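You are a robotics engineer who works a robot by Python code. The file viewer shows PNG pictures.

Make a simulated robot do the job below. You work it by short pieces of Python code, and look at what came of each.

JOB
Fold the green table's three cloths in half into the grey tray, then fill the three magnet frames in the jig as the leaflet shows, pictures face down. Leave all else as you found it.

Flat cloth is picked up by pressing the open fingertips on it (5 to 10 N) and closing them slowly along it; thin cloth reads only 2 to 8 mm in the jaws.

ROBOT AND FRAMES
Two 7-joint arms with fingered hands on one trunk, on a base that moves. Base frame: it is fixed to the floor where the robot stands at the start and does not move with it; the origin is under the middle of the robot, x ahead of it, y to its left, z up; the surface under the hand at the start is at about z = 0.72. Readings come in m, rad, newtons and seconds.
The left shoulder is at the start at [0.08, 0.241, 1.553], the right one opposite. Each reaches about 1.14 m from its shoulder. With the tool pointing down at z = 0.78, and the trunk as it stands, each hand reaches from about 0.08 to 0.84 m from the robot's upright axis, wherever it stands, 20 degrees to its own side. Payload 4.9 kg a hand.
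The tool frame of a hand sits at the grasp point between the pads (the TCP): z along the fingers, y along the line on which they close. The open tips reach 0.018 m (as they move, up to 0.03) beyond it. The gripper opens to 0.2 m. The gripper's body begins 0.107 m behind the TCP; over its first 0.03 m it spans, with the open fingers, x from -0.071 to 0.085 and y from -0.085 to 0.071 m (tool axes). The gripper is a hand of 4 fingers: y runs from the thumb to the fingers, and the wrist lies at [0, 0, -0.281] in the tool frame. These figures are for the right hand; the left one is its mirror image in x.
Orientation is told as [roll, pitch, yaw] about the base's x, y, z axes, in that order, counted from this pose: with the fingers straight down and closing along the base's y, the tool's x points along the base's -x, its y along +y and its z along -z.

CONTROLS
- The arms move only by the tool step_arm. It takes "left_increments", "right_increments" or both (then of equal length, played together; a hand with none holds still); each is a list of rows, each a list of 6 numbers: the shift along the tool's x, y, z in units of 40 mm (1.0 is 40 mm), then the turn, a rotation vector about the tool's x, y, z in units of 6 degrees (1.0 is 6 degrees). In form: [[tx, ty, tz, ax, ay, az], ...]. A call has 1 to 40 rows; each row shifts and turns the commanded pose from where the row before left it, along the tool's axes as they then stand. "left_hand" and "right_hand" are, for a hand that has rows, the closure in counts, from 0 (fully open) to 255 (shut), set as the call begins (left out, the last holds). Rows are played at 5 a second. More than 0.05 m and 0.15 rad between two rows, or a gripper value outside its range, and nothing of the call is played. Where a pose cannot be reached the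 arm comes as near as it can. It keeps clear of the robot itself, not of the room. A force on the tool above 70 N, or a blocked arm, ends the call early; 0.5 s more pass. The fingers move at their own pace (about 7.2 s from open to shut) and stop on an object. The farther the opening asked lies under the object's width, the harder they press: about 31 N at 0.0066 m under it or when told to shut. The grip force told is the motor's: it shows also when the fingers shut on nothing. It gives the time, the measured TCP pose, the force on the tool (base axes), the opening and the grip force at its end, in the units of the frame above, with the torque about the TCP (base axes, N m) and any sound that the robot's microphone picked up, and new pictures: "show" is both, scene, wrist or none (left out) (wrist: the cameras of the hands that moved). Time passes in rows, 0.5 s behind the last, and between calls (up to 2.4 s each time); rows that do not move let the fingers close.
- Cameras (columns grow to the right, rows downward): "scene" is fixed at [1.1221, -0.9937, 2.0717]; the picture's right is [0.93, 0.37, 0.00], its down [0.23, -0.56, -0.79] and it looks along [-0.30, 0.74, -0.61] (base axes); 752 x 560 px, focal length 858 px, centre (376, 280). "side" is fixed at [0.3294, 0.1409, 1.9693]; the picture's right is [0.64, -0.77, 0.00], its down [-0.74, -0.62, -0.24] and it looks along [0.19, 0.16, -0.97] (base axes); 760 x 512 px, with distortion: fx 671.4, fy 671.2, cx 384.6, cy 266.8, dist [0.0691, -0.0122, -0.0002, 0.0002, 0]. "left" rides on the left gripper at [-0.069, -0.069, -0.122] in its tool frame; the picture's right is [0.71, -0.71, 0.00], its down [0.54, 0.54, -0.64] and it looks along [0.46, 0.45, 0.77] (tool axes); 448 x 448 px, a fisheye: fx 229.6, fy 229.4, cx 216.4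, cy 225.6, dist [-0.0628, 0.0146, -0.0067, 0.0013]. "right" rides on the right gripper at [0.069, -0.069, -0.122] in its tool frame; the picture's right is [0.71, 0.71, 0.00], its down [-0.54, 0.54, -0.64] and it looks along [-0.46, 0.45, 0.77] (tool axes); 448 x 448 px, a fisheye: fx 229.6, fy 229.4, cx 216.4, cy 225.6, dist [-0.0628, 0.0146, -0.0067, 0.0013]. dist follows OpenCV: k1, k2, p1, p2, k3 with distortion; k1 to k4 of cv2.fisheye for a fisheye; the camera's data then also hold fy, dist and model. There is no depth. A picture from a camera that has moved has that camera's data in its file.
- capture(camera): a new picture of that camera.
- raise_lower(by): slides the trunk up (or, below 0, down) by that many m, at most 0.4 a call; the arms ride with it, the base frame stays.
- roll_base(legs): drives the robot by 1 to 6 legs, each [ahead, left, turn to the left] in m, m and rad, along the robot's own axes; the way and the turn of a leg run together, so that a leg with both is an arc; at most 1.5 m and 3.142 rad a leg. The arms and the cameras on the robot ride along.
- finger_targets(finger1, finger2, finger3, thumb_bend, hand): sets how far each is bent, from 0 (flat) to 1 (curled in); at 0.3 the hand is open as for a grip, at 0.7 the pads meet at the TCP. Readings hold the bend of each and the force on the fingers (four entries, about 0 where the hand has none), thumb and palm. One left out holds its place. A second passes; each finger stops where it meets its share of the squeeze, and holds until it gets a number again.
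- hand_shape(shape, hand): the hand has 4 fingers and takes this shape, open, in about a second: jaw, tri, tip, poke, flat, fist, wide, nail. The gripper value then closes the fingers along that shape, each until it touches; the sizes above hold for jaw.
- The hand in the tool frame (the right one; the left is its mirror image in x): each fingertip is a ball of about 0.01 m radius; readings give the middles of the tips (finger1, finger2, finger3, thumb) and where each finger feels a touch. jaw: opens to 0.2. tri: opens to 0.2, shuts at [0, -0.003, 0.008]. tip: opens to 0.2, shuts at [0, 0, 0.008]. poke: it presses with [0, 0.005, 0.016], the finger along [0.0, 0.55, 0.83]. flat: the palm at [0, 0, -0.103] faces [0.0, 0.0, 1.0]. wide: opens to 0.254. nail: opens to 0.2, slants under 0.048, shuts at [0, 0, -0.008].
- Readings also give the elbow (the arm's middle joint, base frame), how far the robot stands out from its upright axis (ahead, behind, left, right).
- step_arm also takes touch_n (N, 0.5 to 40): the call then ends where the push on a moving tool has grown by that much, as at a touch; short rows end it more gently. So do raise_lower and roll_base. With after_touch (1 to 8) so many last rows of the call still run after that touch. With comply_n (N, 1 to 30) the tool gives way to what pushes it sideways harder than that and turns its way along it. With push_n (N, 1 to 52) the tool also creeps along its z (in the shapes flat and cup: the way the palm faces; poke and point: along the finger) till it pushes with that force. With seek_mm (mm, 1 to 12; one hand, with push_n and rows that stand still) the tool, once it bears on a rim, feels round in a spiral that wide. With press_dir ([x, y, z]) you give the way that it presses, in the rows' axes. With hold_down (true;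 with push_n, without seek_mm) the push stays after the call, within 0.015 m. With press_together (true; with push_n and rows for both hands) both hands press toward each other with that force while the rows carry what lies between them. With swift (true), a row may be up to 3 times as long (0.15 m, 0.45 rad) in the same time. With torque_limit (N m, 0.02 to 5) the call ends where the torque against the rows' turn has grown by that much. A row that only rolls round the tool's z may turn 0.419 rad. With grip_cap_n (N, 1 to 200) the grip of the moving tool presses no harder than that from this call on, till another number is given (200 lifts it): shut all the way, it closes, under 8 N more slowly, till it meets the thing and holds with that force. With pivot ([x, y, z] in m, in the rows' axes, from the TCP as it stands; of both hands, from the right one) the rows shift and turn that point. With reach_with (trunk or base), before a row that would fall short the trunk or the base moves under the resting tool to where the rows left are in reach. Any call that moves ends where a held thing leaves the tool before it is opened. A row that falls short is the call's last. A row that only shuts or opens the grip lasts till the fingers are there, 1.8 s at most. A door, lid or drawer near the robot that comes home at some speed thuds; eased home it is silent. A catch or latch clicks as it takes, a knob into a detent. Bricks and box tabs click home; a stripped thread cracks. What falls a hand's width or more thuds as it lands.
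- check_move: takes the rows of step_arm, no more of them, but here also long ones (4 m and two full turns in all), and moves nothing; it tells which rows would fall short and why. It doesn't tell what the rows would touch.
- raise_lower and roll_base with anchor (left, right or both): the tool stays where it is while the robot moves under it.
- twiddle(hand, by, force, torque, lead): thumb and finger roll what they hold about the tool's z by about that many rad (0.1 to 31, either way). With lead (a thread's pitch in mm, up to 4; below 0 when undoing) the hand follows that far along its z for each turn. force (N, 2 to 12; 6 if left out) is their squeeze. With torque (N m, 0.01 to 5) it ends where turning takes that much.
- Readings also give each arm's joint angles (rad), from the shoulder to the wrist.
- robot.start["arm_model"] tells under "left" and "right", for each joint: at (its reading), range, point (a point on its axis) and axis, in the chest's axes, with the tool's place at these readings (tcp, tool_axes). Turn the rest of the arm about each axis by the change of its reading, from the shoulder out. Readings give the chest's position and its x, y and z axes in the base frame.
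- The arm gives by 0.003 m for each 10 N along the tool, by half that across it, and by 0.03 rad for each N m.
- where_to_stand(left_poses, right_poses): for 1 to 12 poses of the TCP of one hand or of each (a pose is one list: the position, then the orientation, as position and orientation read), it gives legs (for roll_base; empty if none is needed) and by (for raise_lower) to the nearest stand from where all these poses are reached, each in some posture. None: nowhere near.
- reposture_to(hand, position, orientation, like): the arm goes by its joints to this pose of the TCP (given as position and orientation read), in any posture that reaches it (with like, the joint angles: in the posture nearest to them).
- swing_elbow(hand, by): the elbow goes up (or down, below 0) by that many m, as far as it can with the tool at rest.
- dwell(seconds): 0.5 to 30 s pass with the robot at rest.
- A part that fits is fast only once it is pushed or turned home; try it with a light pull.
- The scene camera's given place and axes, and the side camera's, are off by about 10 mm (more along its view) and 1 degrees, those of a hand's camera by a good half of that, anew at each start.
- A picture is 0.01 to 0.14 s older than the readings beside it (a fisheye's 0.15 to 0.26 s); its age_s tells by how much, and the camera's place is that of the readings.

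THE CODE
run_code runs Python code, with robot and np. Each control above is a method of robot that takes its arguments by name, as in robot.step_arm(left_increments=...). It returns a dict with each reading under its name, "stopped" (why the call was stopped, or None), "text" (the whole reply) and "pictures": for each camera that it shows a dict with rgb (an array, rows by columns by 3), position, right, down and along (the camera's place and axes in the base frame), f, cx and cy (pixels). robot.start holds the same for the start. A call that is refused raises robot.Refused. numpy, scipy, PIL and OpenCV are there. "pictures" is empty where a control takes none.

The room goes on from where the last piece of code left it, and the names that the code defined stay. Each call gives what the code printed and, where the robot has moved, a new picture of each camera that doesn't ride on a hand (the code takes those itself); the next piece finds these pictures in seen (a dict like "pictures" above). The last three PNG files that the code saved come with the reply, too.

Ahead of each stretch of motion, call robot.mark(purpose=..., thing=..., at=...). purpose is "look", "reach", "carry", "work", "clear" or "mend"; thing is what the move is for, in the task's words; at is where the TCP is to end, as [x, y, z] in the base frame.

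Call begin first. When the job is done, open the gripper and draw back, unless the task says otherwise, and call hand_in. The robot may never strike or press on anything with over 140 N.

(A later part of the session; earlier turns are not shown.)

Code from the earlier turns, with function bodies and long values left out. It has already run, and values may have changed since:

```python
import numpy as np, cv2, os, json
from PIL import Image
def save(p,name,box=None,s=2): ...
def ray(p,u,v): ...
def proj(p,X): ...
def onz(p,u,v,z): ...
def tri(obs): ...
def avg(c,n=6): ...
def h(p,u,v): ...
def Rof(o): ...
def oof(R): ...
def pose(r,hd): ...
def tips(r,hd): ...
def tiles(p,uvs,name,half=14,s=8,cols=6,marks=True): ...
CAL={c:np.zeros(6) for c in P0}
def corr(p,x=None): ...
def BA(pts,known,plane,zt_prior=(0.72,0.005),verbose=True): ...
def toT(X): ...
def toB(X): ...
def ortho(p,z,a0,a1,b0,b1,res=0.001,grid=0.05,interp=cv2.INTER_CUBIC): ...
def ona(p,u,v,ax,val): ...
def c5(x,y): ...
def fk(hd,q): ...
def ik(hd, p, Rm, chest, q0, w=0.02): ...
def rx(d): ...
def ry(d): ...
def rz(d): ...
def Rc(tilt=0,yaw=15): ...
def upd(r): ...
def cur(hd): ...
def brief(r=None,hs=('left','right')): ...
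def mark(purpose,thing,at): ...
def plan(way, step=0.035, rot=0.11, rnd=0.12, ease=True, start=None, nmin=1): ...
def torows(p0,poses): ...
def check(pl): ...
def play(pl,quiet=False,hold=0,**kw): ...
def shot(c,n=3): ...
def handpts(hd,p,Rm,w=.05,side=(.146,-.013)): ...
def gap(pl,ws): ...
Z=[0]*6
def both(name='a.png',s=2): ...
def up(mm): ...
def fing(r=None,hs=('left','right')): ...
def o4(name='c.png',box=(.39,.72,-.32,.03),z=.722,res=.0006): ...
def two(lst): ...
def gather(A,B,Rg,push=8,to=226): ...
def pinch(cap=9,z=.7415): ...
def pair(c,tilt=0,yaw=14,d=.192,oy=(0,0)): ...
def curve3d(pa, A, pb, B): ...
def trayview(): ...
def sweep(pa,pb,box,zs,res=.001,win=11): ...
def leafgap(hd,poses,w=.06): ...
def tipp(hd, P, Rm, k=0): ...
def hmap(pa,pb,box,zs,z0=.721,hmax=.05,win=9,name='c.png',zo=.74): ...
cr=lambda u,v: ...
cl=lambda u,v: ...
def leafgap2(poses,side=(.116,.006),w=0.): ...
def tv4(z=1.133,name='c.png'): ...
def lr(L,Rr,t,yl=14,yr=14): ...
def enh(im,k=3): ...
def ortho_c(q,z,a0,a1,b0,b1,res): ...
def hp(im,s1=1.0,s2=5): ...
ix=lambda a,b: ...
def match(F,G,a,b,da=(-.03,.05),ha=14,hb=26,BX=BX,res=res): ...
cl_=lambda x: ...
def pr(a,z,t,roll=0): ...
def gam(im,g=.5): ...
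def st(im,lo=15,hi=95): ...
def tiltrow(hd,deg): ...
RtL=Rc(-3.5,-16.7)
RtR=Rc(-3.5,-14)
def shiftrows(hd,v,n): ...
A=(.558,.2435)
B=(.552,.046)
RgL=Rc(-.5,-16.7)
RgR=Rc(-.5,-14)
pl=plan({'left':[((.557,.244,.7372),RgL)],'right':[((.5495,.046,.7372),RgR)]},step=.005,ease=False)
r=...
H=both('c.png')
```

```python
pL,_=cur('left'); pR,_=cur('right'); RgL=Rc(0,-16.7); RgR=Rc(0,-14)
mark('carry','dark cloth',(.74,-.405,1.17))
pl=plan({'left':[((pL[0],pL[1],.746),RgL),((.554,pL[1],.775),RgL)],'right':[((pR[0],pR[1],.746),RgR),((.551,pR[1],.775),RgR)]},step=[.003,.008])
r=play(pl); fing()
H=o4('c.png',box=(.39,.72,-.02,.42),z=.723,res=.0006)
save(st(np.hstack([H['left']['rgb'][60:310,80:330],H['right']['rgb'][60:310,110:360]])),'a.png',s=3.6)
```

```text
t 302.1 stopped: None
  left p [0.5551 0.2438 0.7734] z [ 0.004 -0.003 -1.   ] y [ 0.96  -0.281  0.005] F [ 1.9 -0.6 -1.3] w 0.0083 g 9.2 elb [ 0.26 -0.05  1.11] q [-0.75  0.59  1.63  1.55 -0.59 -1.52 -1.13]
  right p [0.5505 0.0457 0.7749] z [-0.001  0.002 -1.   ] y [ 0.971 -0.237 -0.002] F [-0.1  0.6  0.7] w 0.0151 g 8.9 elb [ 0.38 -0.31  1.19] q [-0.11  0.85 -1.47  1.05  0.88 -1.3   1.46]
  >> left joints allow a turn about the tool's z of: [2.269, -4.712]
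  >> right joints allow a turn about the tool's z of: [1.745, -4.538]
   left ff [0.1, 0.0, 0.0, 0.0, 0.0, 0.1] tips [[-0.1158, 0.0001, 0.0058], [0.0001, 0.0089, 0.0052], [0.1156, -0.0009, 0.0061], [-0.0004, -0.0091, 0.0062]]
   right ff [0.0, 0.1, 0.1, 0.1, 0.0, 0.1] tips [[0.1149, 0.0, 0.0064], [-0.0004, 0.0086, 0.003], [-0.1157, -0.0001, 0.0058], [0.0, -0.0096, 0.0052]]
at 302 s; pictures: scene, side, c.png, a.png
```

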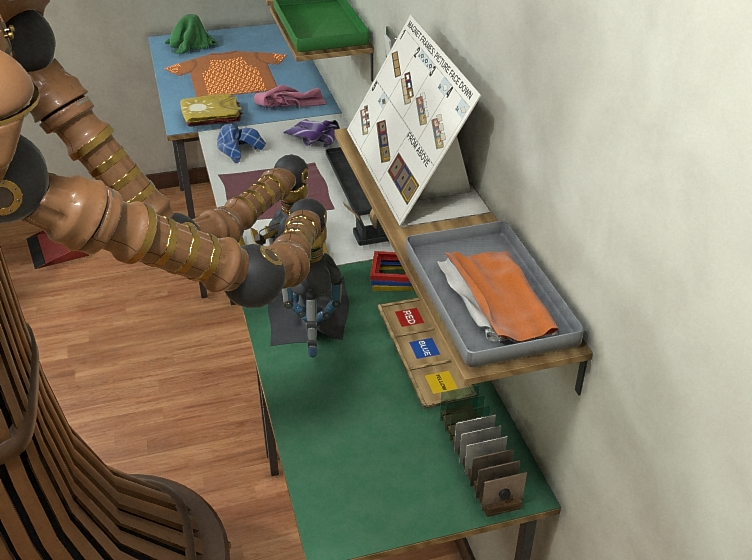

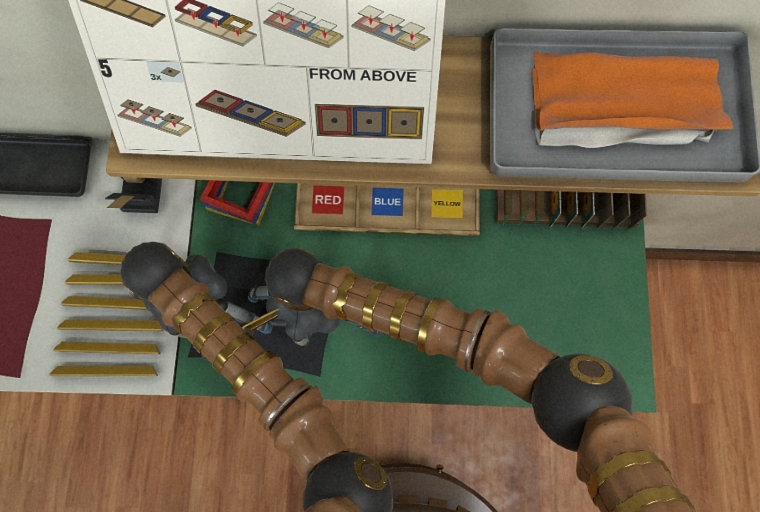

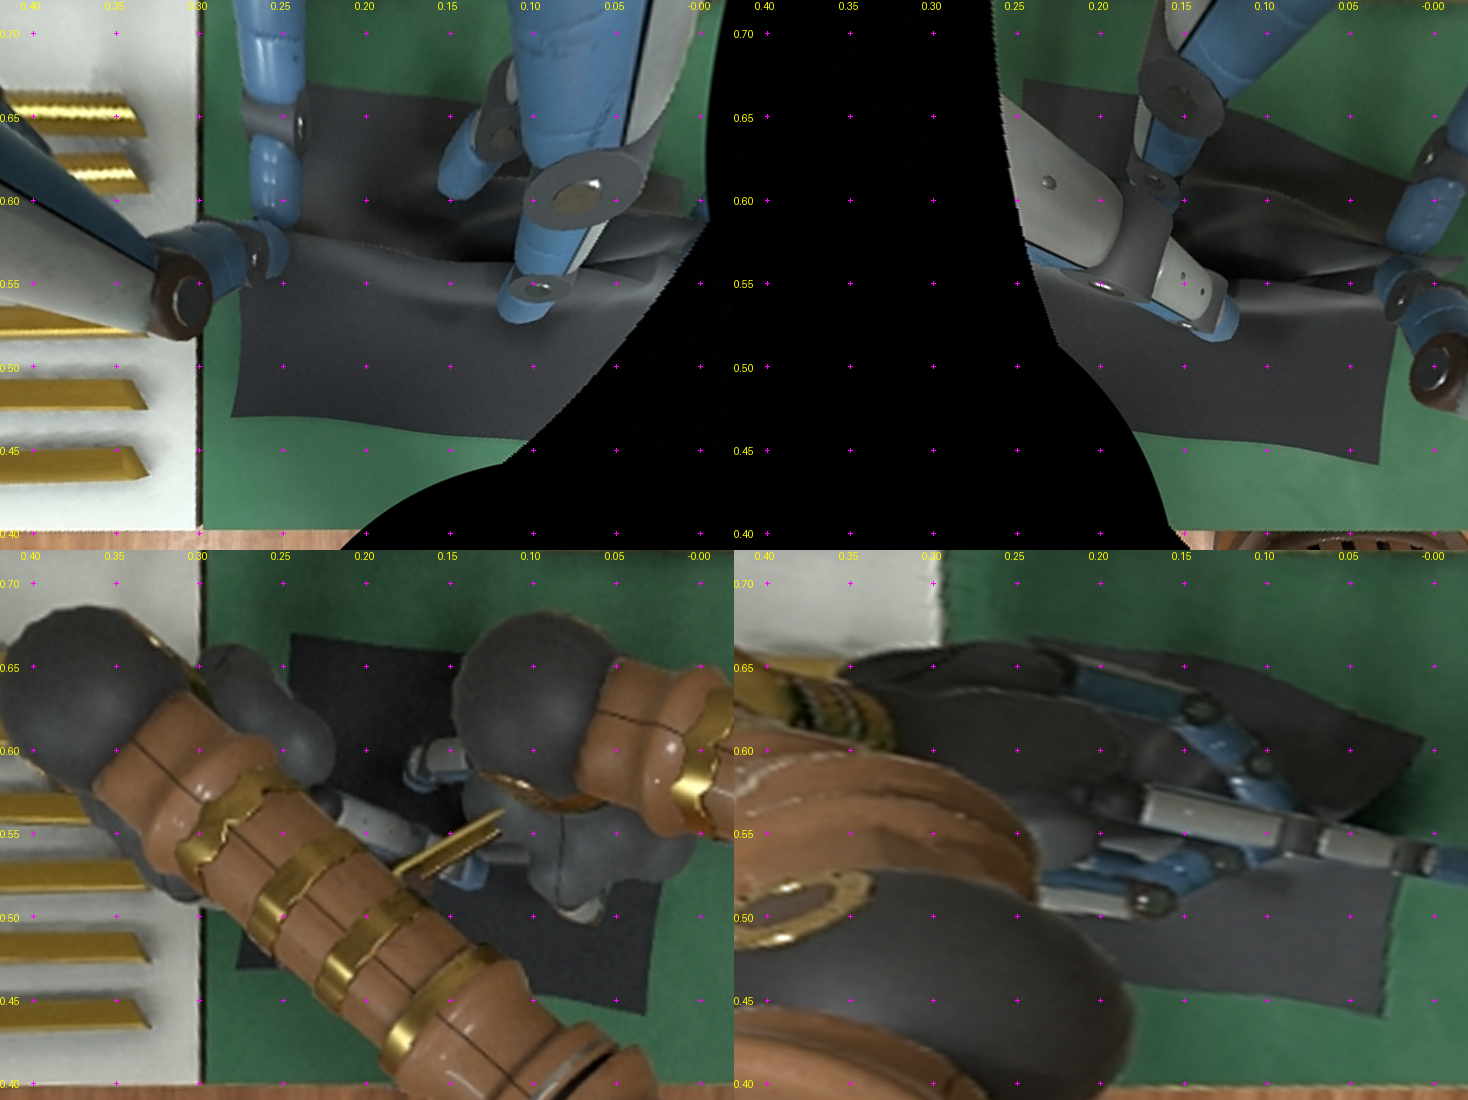

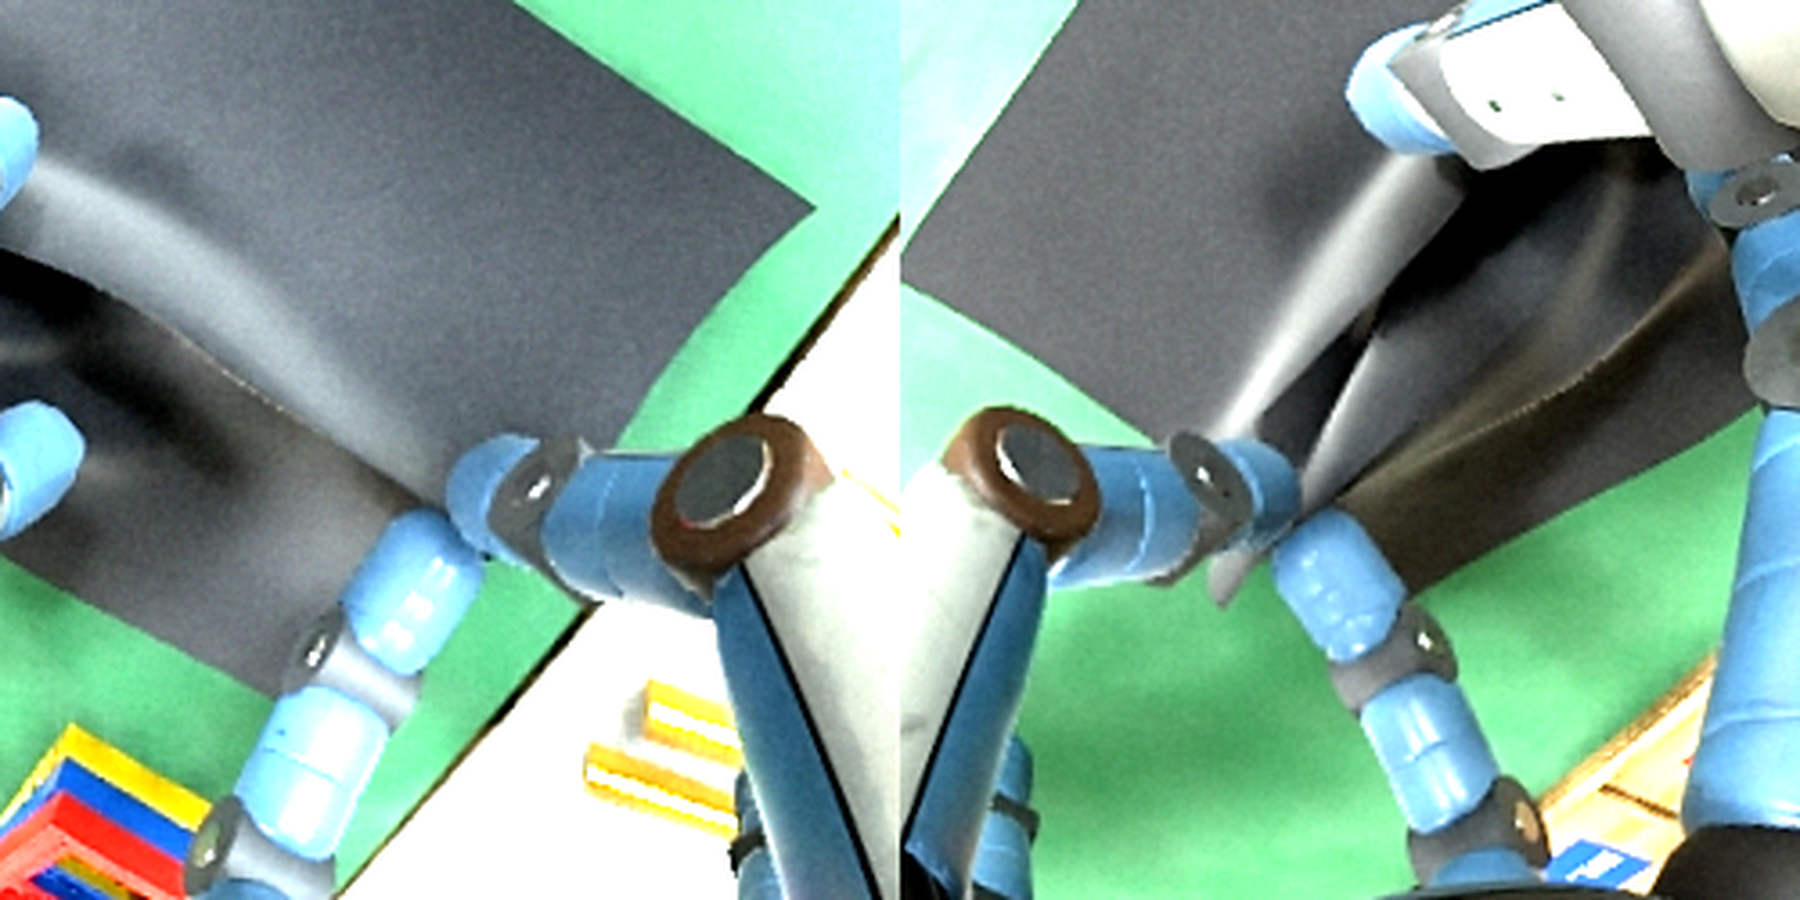

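```python
mark('mend','dark cloth',(.545,.046,.74))
pl=plan({'left':[((.555,.244,.762),RgL)],'right':[((.586,.046,.745),RgR)]},step=.008)
r=play(pl,quiet=True); print(r['stopped'])
r=upd(robot.step_arm(right_increments=[Z]*3,right_hand=205)); print(r['stopped'])
r=play(plan({'right':[((.586,.046,.757),RgR),((.565,.046,.775),RgR)]},step=.008)); 
H=o4('c.png',box=(.39,.72,-.02,.42),z=.723,res=.0006)
save(st(np.hstack([H['left']['rgb'][30:330,30:330],H['right']['rgb'][30:330,80:380]])),'a.png',s=3)
save(st(H['scene']['rgb'],20,130),'b.png',(250,260,385,360),9)
```

```text
None
None
t 307.0 stopped: None
  right p [0.5651 0.0456 0.7745] z [ 0.004  0.002 -1.   ] y [ 0.97  -0.244  0.003] F [0.8 0.9 1.8] w 0.0392 g 0.1 elb [ 0.38 -0.31  1.2 ] q [-0.13  0.87 -1.46  1.    0.9  -1.28  1.44]
  >> right joints allow a turn about the tool's z of: [1.745, -4.538]
at 307 s; pictures: scene, side, c.png, a.png, b.png
```

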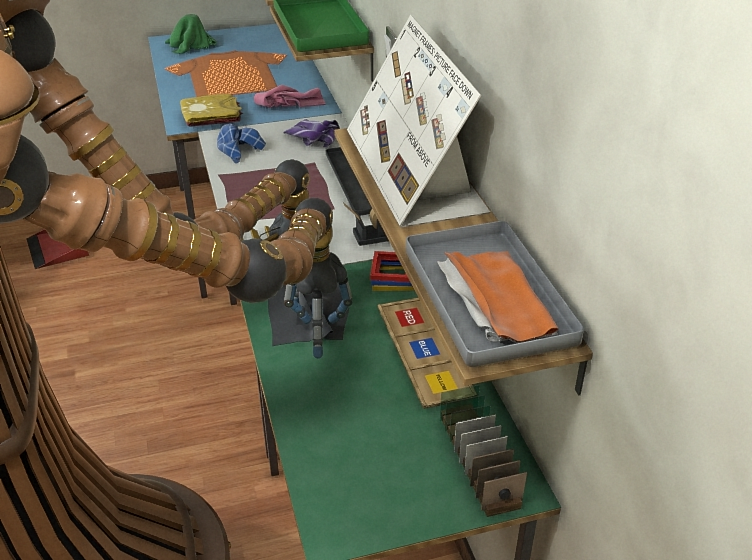

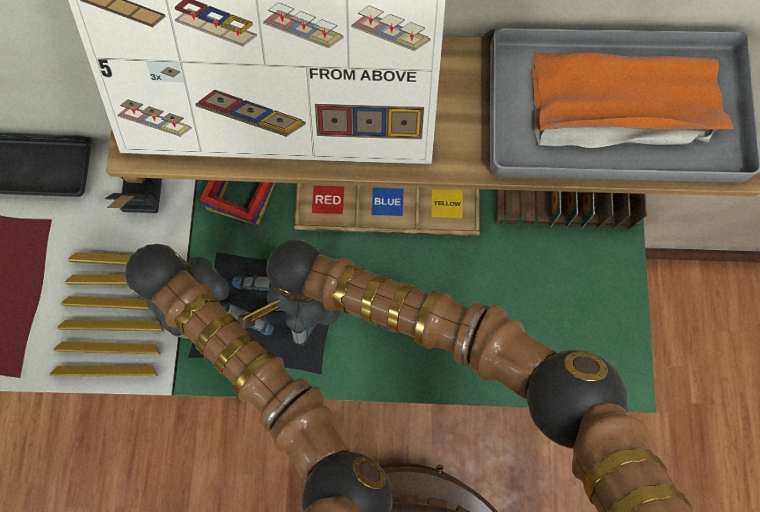

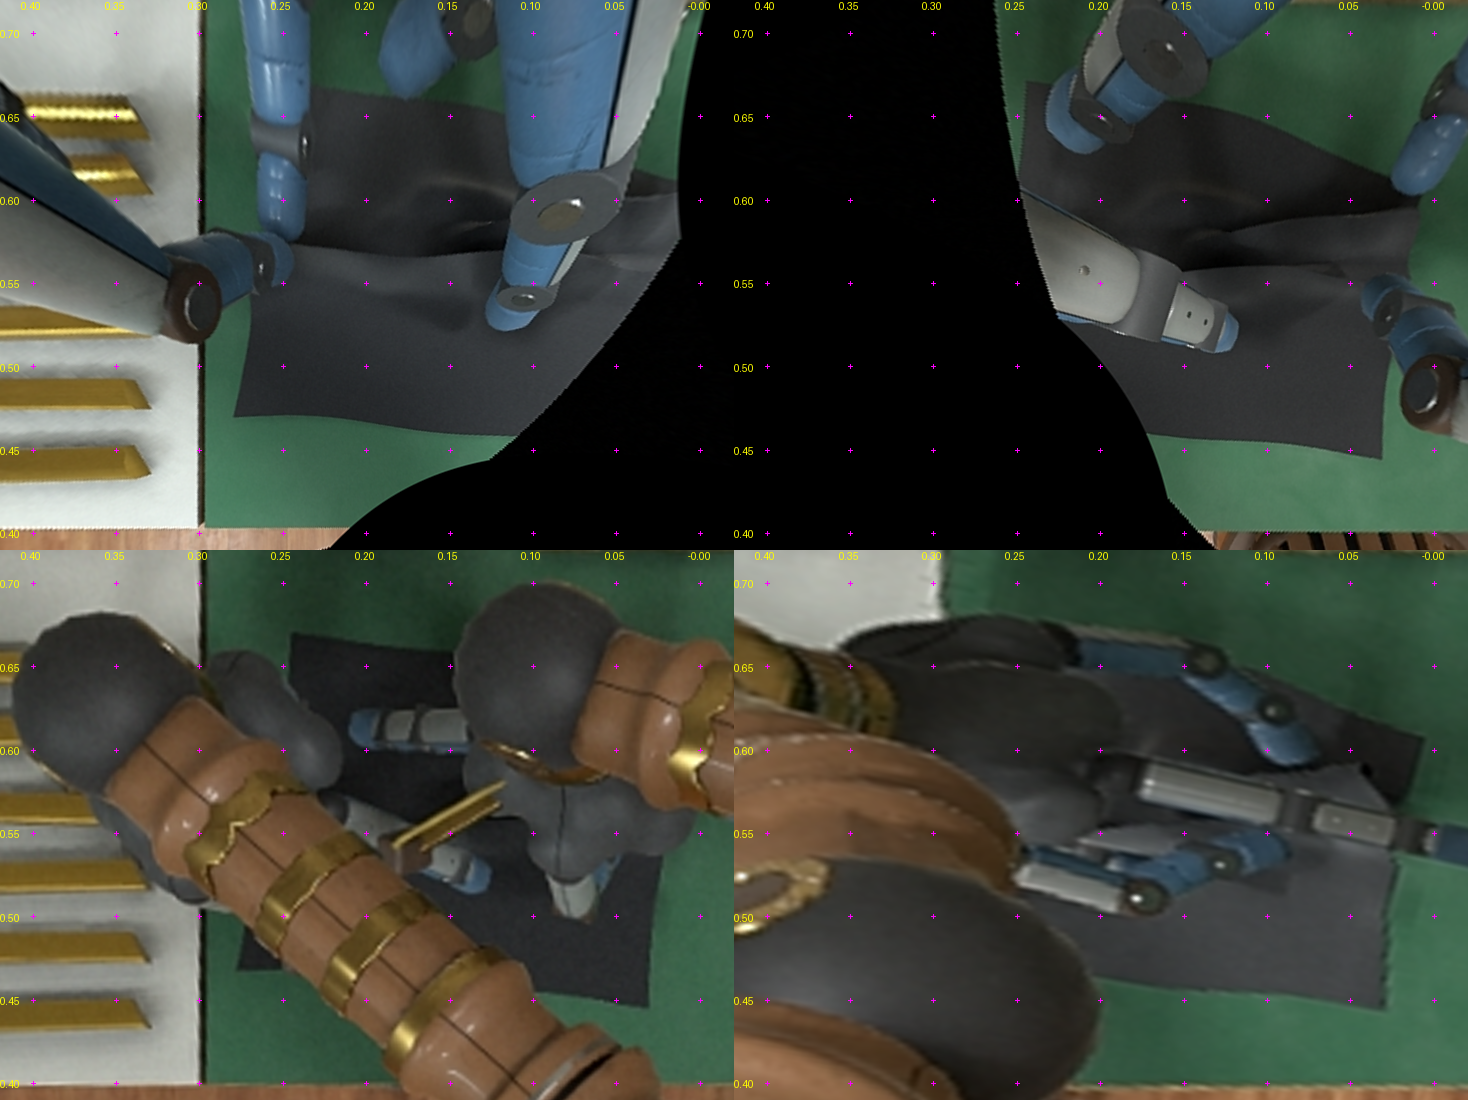

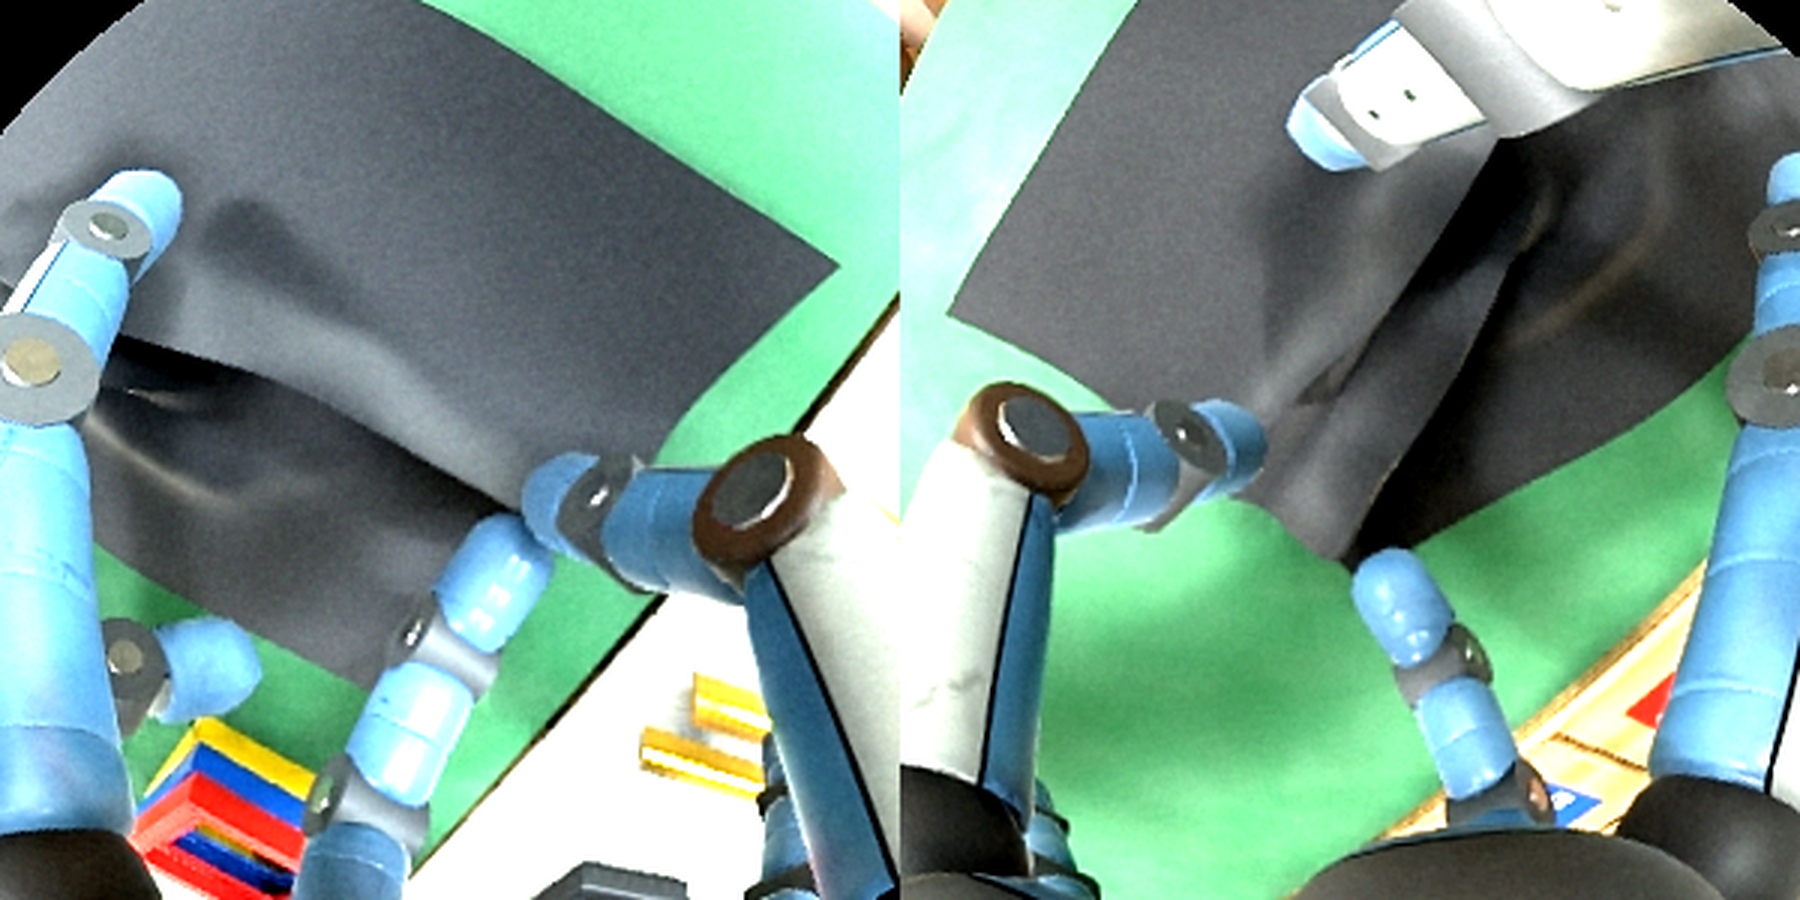

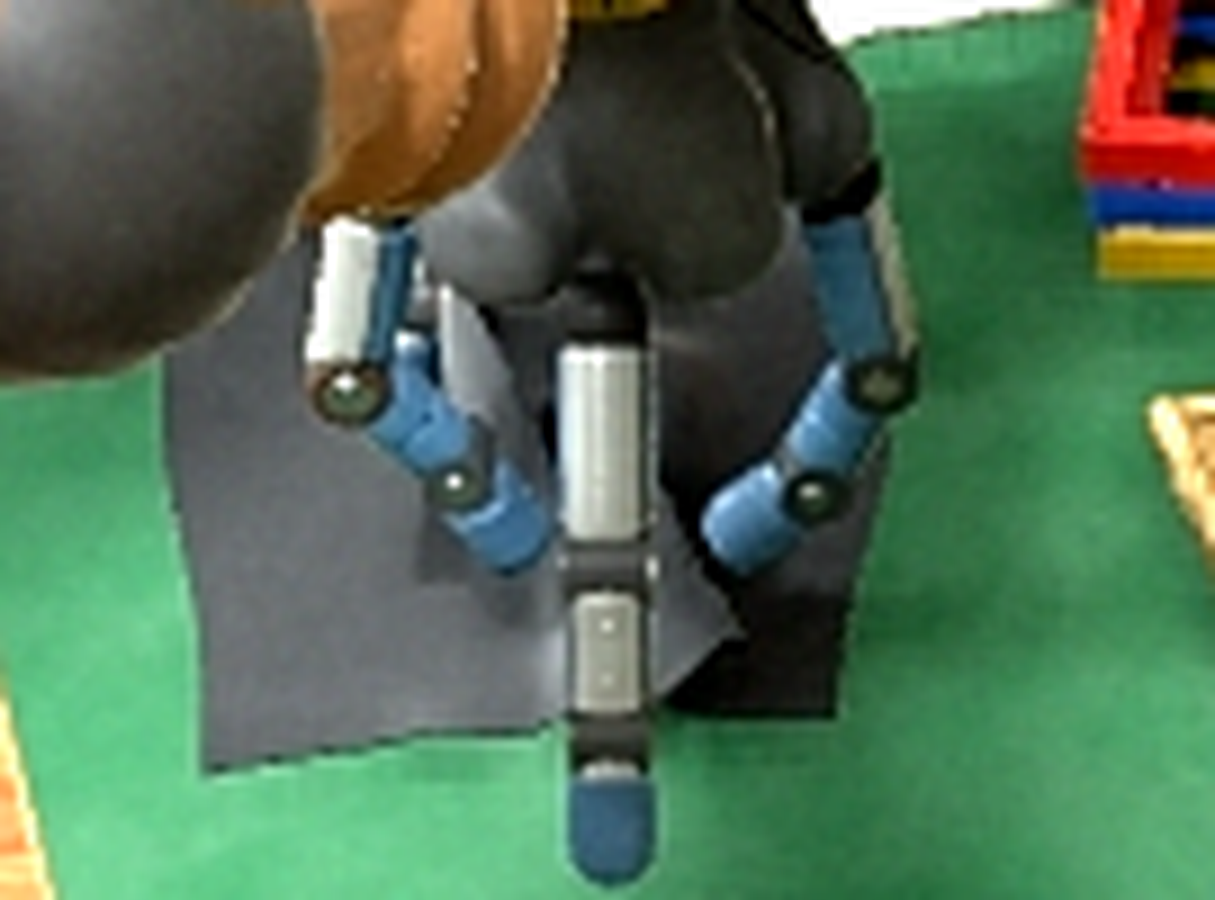

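```python
import inspect
print(cur('left')[0],cur('right')[0])
```

```text
[0.5556 0.244  0.7613] [0.5651 0.0456 0.7745]
at 307 s; pictures: none, as the robot has not moved
```

```python
H={c:shot(c) for c in CAL}
save(H['scene'],'a.png',s=1.6)
def gm(im,g=.5): return (255*(im/255.)**g).astype(np.uint8)
Image.fromarray(np.hstack([cv2.resize(gm(H['left']['rgb']),None,fx=2,fy=2,interpolation=cv2.INTER_CUBIC),cv2.resize(gm(H['right']['rgb']),None,fx=2,fy=2,interpolation=cv2.INTER_CUBIC)])).save('b.png')
ims=[st(ortho(H[c],.725,.40,.72,-.05,.33,.0006),10,120) for c in ('left','right','side','scene')]
Image.fromarray(np.vstack([np.hstack(ims[:2]),np.hstack(ims[2:])])).save('c.png')
brief()
```

```text
t 307.0 stopped: None
  left p [0.5556 0.244  0.7613] z [ 0.005  0.003 -1.   ] y [ 0.957 -0.289  0.004] F [ 0.8 -0.6  1.3] w 0.0083 g 9.1 elb [ 0.26 -0.05  1.11] q [-0.75  0.59  1.64  1.52 -0.59 -1.48 -1.14]
  right p [0.5651 0.0456 0.7745] z [ 0.004  0.002 -1.   ] y [ 0.97  -0.244  0.003] F [0.8 0.9 1.8] w 0.0392 g 0.1 elb [ 0.38 -0.31  1.2 ] q [-0.13  0.87 -1.46  1.    0.9  -1.28  1.44]
  >> right joints allow a turn about the tool's z of: [1.745, -4.538]
at 307 s; pictures: a.png, b.png, c.png
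```

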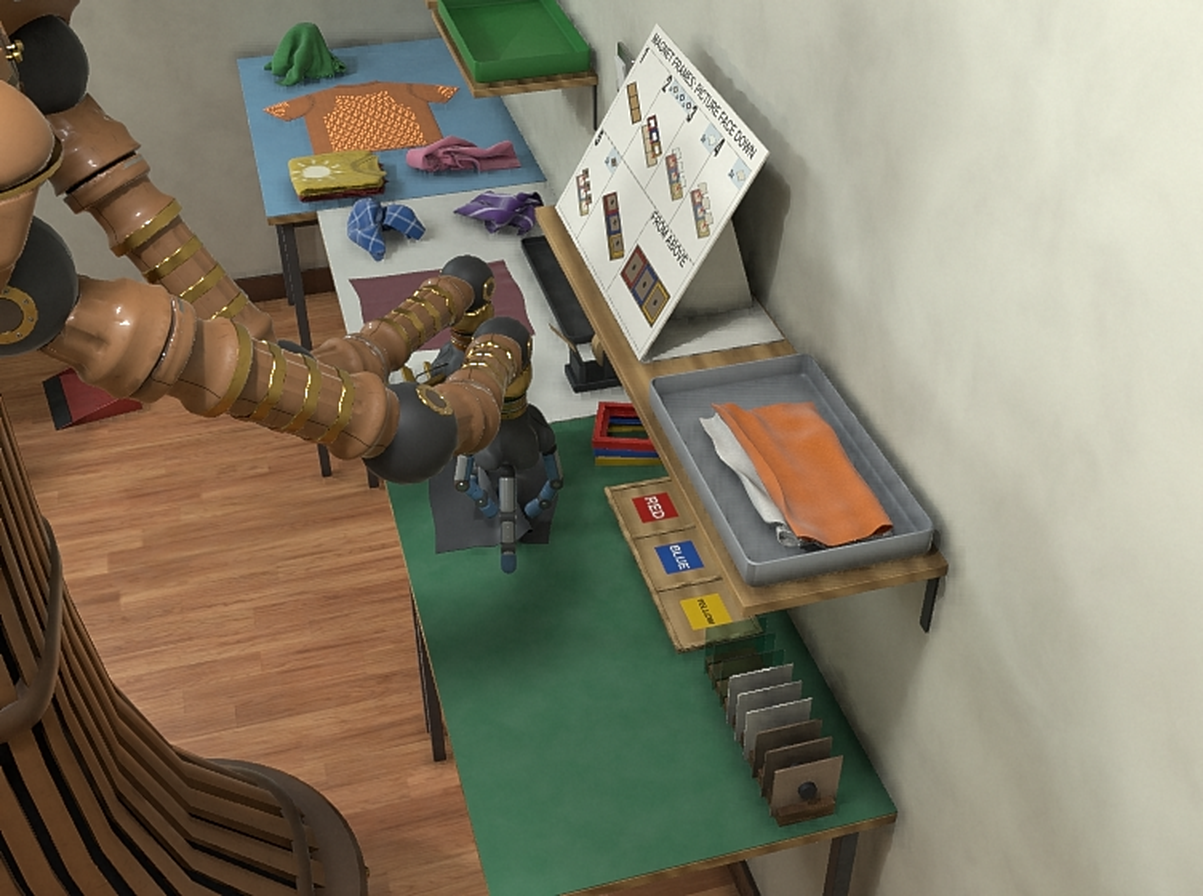

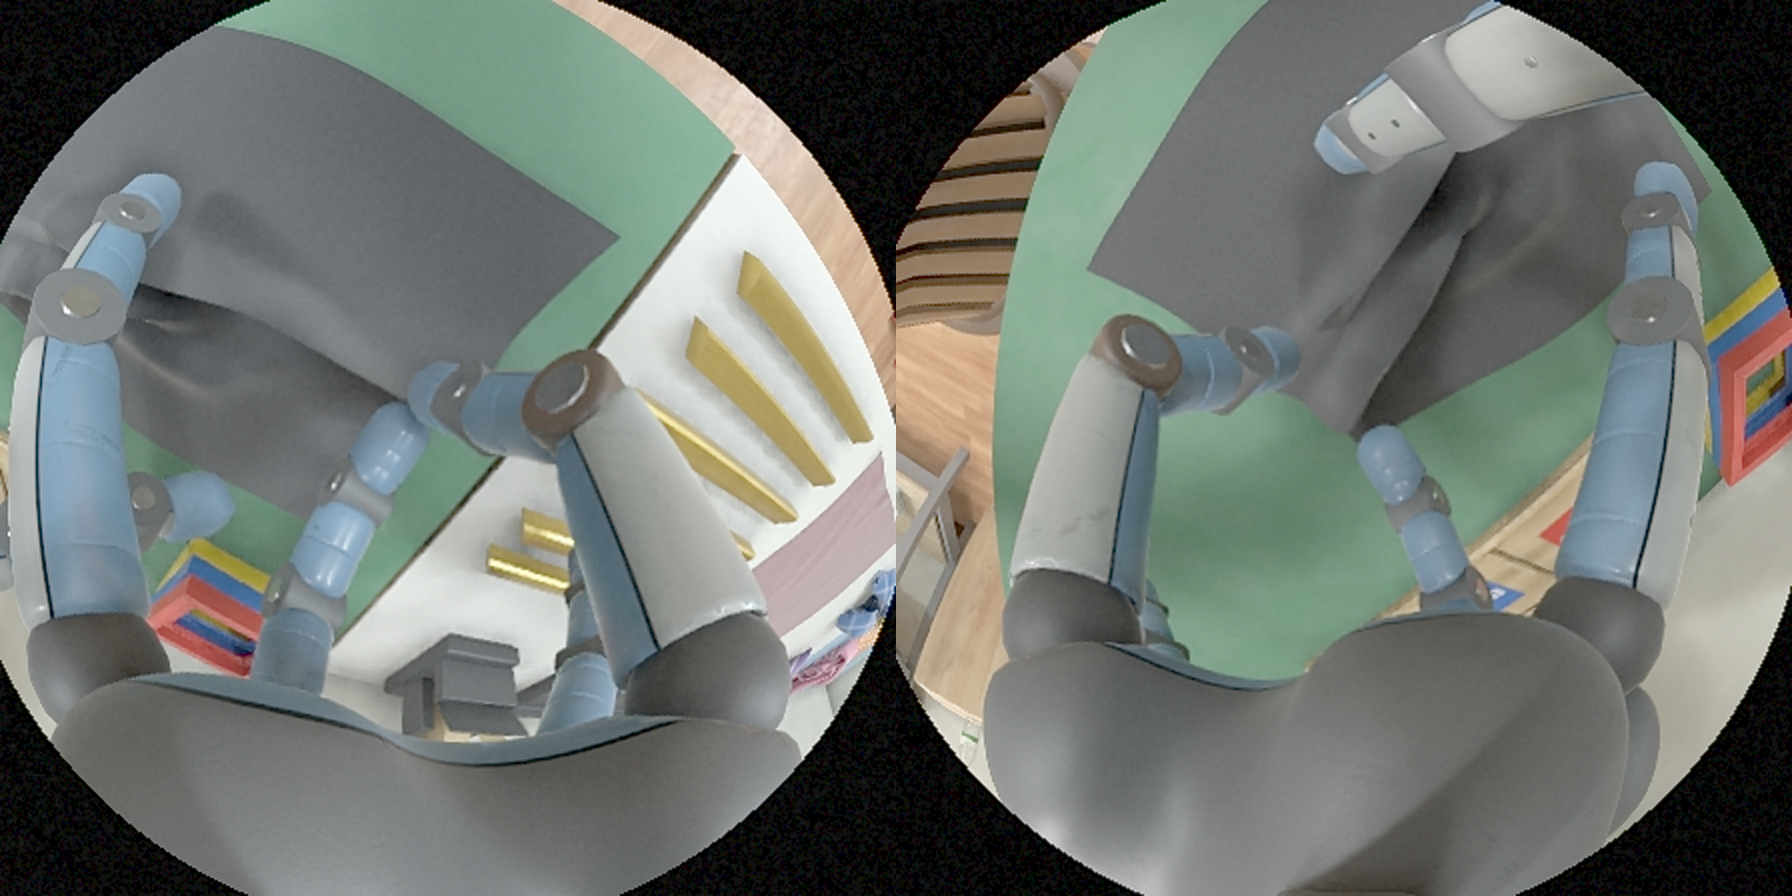

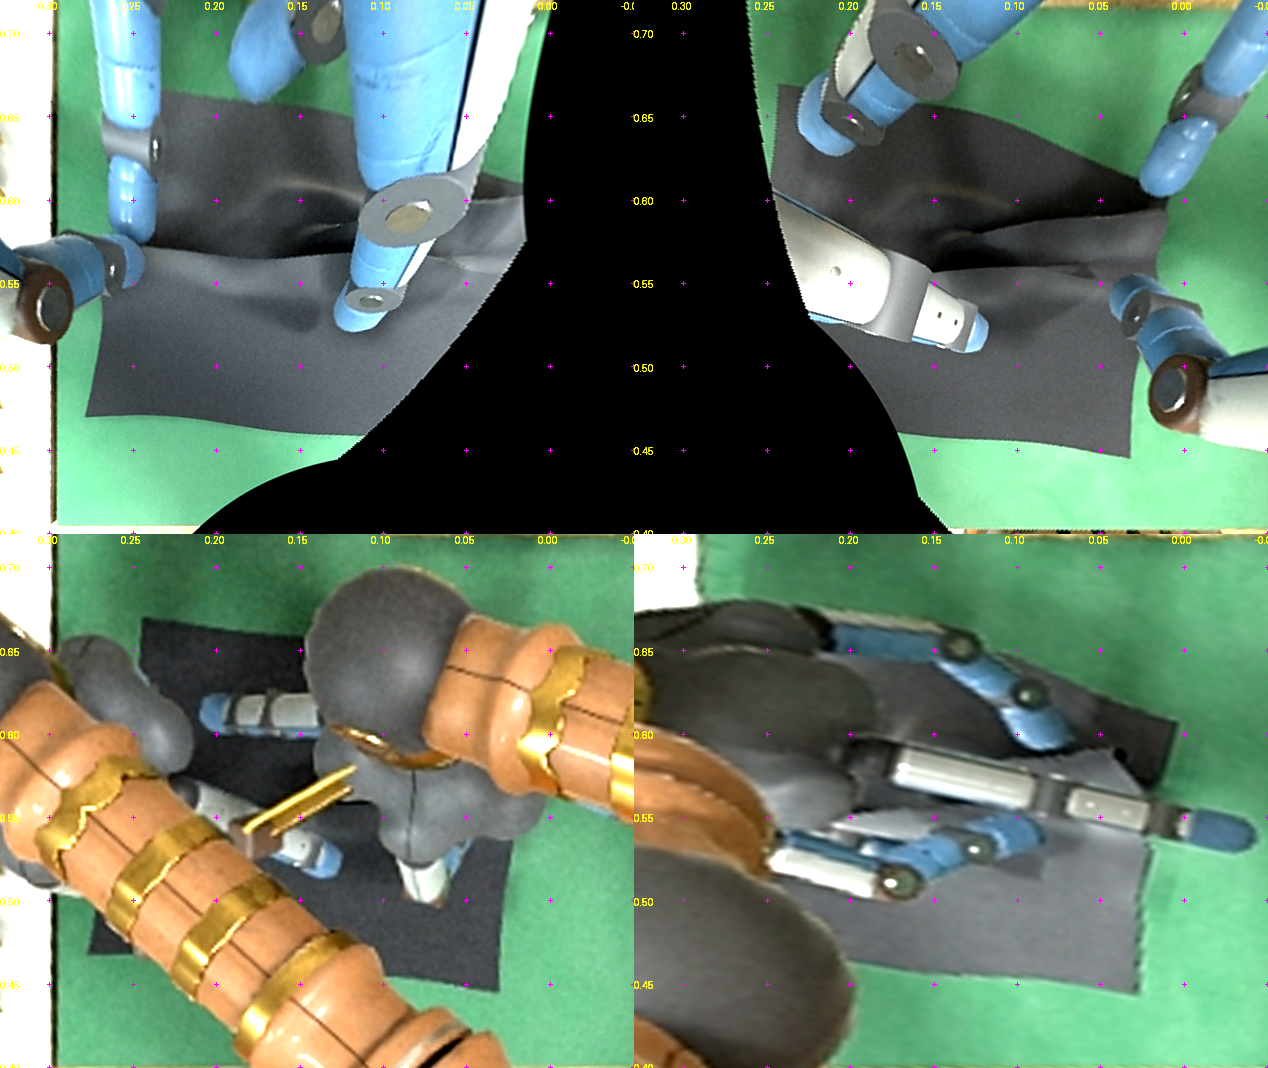

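```python
def tcpf(tip,Rm,w,s=1): return np.array(tip,float)-Rm@np.array([0,s*(w/2+.01),.008])
Rd=Rc(-10,-13); w=.07
p1=tcpf((.617,.056,.760),Rd,w); p2=tcpf((.617,.056,.7345),Rd,w); p3=tcpf((.672,.050,.731),Rd,w)
print(p1,p2,p3)
pl=plan({'right':[(p1,Rd),(p2,Rd),(p3,Rd)]},step=.012,rot=.05)
print(check(pl))
L=cur('left')
pp={'left':(None,[L]*len(pl['right'][1])),'right':pl['right']}
print(gap(pp,[.05]))
for q in (p2,p3): print(q+Rd@np.array([.146,0,-.013]), q+Rd@np.array([0,0,-.281]))
fing()
```

```text
[0.5752 0.0661 0.7755] [0.5752 0.0661 0.75  ] [0.6302 0.0601 0.7465]
CHECK 12 right hand would fall short: row 7, 8, 9, 10, 11, 12 (row 7: the arm is stretched; short by 0.003 m and 0.0 rad; the last pose is in reach with the trunk moved by -0.1 m; with reach_with the robot looks for a place from which the rows are in reach)
right fingertips at the last pose, as now bent (base frame): [[0.403, 0.565, 0.752], [0.486, 0.444, 0.734], [0.524, 0.302, 0.766], [0.434, 0.42, 0.744]]
{'stopped': None, 'text': 'right hand would fall short: row 7, 8, 9, 10, 11, 12 (row 7: the arm is stretched; short by 0.003 m and 0.0 rad; the last pose is in reach with the trunk moved by -0.1 m; with reach_with the robot looks for a place from which the rows are in reach)\nright fingertips at the last pose, as now bent (base frame): [[0.403, 0.565, 0.752], [0.486, 0.444, 0.734], [0.524, 0.302, 0.766], [0.434, 0.42, 0.744]]', 'right hand would fall short': 'row 7, 8, 9, 10, 11, 12 (row 7: the arm is stretched; short by 0.003 m and 0.0 rad; the last pose is in reach with the trunk moved by -0.1 m; with reach_with the robot looks for a place from which the rows are in reach)', 'right fingertips at the last pose, as now bent (base frame)': [[0.403, 0.565, 0.752], [0.486, 0.444, 0.734], [0.524, 0.302,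 0.766], [0.434, 0.42, 0.744]], 'pictures': {}}
[ 0.013  0.008  0.003 -0.    -0.001  0.002  0.002  0.004  0.007  0.011  0.016  0.018]
[0.6098 0.2084 0.7571] [0.624  0.0661 1.0267]
[0.6648 0.2024 0.7536] [0.679  0.0601 1.0232]
   left ff [0.0, 0.0, 0.1, 0.1, 0.1, 0.0] tips [[-0.1158, 0.0001, 0.0058], [0.0001, 0.0089, 0.0052], [0.1156, -0.0009, 0.0061], [-0.0004, -0.0091, 0.0062]]
   right ff [0.0, 0.0, 0.0, 0.1, 0.0, 0.0] tips [[0.1436, 0.001, -0.011], [-0.0002, 0.0291, 0.0079], [-0.1462, 0.0002, -0.0121], [0.0003, -0.0293, 0.0081]]
at 307 s; pictures: scene, side
```

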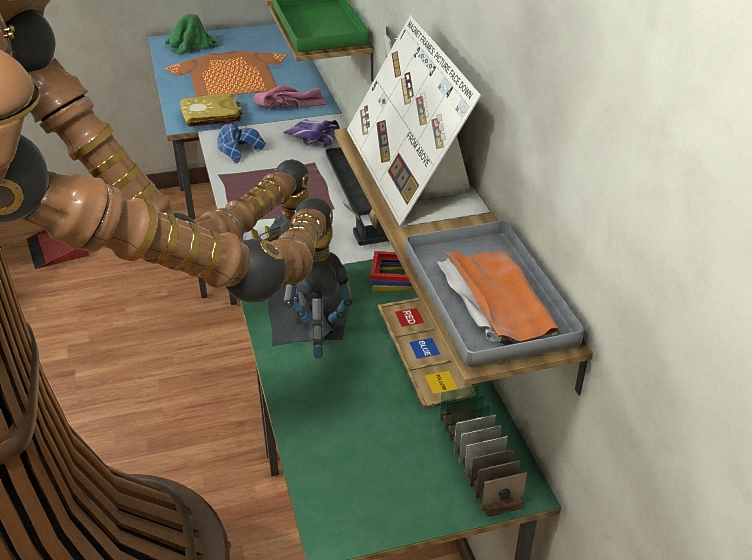

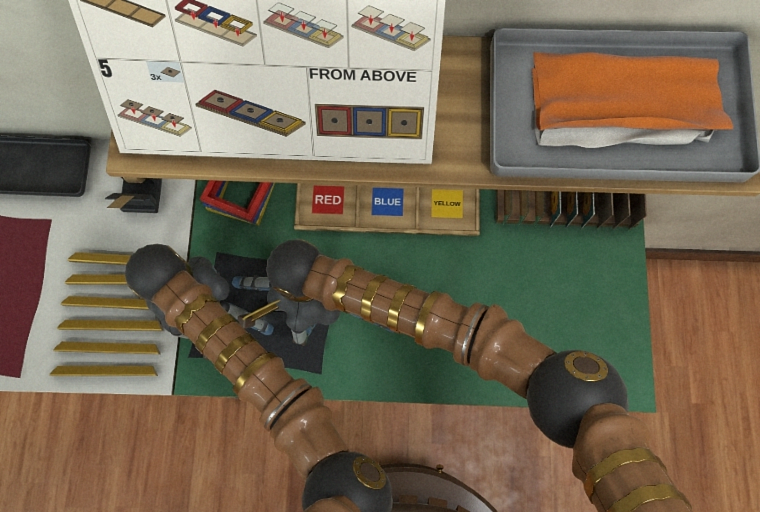

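```python
Rd=Rc(11,-6); Re=Rc(14,-1); w=.024
p1=tcpf((.612,.056,.762),Rd,w,-1); p2=tcpf((.617,.056,.7345),Rd,w,-1); p3=tcpf((.667,.051,.731),Re,w,-1)
print(p1,p2,p3)
pl=plan({'right':[(p1,Rd),(p2,Rd),(p3,Re)]},step=.015,rot=.06)
check(pl)
pp={'left':(None,[L]*len(pl['right'][1])),'right':pl['right']}
print(gap(pp,[.02]))
for q,R_ in ((p2,Rd),(p3,Re)): print(q+R_@np.array([.146,0,-.013]), q+R_@np.array([0,0,-.281]),q+R_@np.array([0,w/2+.01,.008]))
```

```text
[0.632  0.0537 0.774 ] [0.637  0.0537 0.7465] [0.6864 0.0506 0.7441]
CHECK 12 every row is in reach
right fingertips at the last pose, as now bent (base frame): [[0.424, 0.574, 0.755], [0.536, 0.478, 0.744], [0.597, 0.341, 0.757], [0.491, 0.444, 0.73]]
[0.017 0.016 0.018 0.021 0.022 0.022 0.02  0.019 0.024 0.031 0.037 0.041]
[0.6495 0.1989 0.7622] [0.5833 0.0537 1.0224] [0.66   0.0514 0.7428]
[0.6857 0.1966 0.7573] [0.6184 0.0506 1.0167] [0.7097 0.0502 0.7416]
at 307 s; pictures: scene, side
```

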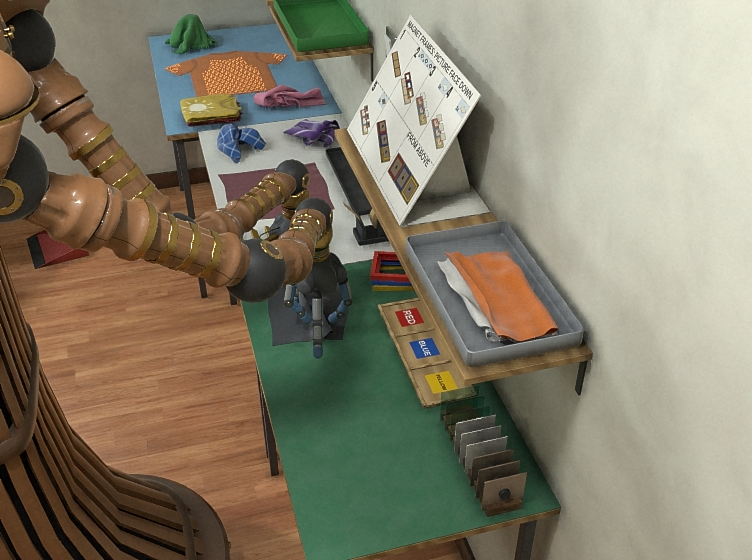

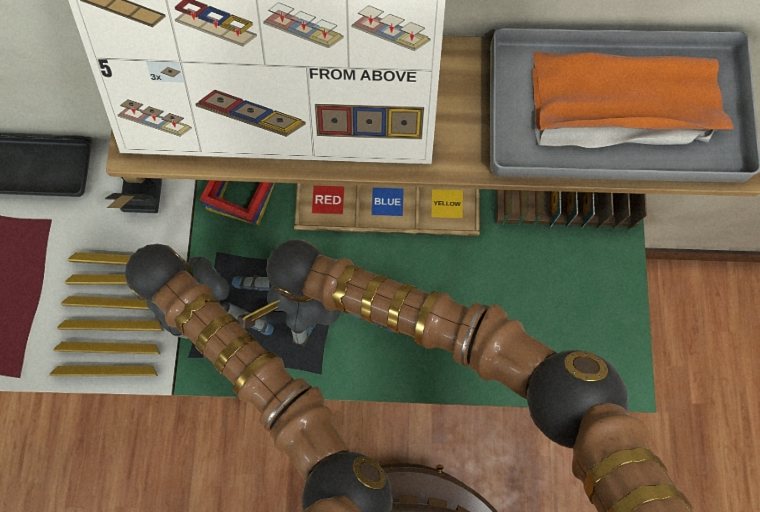

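```python
p3=tcpf((.660,.052,.7305),Re,w,-1)
mark('mend','dark cloth (draw out the bunched far flap)',p3)
pl=plan({'right':[(p1,Rd),(p2+[0,0,-.001],Rd)]},step=.02,rot=.08,rnd=.06)
r=play(pl,right_hand=224); fing(r,['right'])
Hq=shot('right',2)
pl=plan({'right':[(p2+[0.002,0,-.004],Rd),(p3,Re)]},step=[.004,.012],rot=.06,rnd=0.0,ease=False)
r=play(pl); fing(r,['right'])
H={c:shot(c) for c in CAL}
Image.fromarray(np.hstack([cv2.resize(gm(Hq['rgb']),None,fx=2,fy=2,interpolation=cv2.INTER_CUBIC),cv2.resize(gm(H['right']['rgb']),None,fx=2,fy=2,interpolation=cv2.INTER_CUBIC)])).save('b.png')
ims=[st(ortho(H[c],.725,.40,.72,-.05,.33,.0006),10,120) for c in ('left','right','side','scene')]
Image.fromarray(np.vstack([np.hstack(ims[:2]),np.hstack(ims[2:])])).save('c.png')
```

```text
t 308.9 stopped: None
  right p [0.6376 0.0538 0.7456] z [ 0.189 -0.004 -0.982] y [ 0.976 -0.107  0.189] F [-0.7  1.1  3.4] w 0.0248 g 0.0 elb [ 0.38 -0.26  1.21] q [-0.27  0.9  -1.48  0.75  0.83 -1.08  1.29]
  >> right joints allow a turn about the tool's z of: [1.92, -4.363]
   right ff [0.1, 0.0, 0.1, 0.0, 0.1, 0.1] tips [[0.1415, -0.0004, -0.0093], [0.0003, 0.0226, 0.0078], [-0.1439, 0.0001, -0.0111], [0.0, -0.0218, 0.0074]]
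t 310.5 stopped: None
  right p [0.6784 0.0525 0.7457] z [ 0.239  0.006 -0.971] y [ 0.971 -0.014  0.239] F [-3.9  2.1  8. ] w 0.0238 g 0.0 elb [ 0.38 -0.23  1.22] q [-0.35  0.93 -1.44  0.57  0.86 -0.98  1.12]
  >> right joints allow a turn about the tool's z of: [1.92, -4.189]
   right ff [0.0, 0.0, 0.0, 0.0, 0.0, 0.0] tips [[0.1428, -0.0006, -0.0104], [0.0003, 0.0226, 0.0078], [-0.1439, 0.0001, -0.0111], [0.0003, -0.0223, 0.0089]]
at 310 s; pictures: scene, side, b.png, c.png
```

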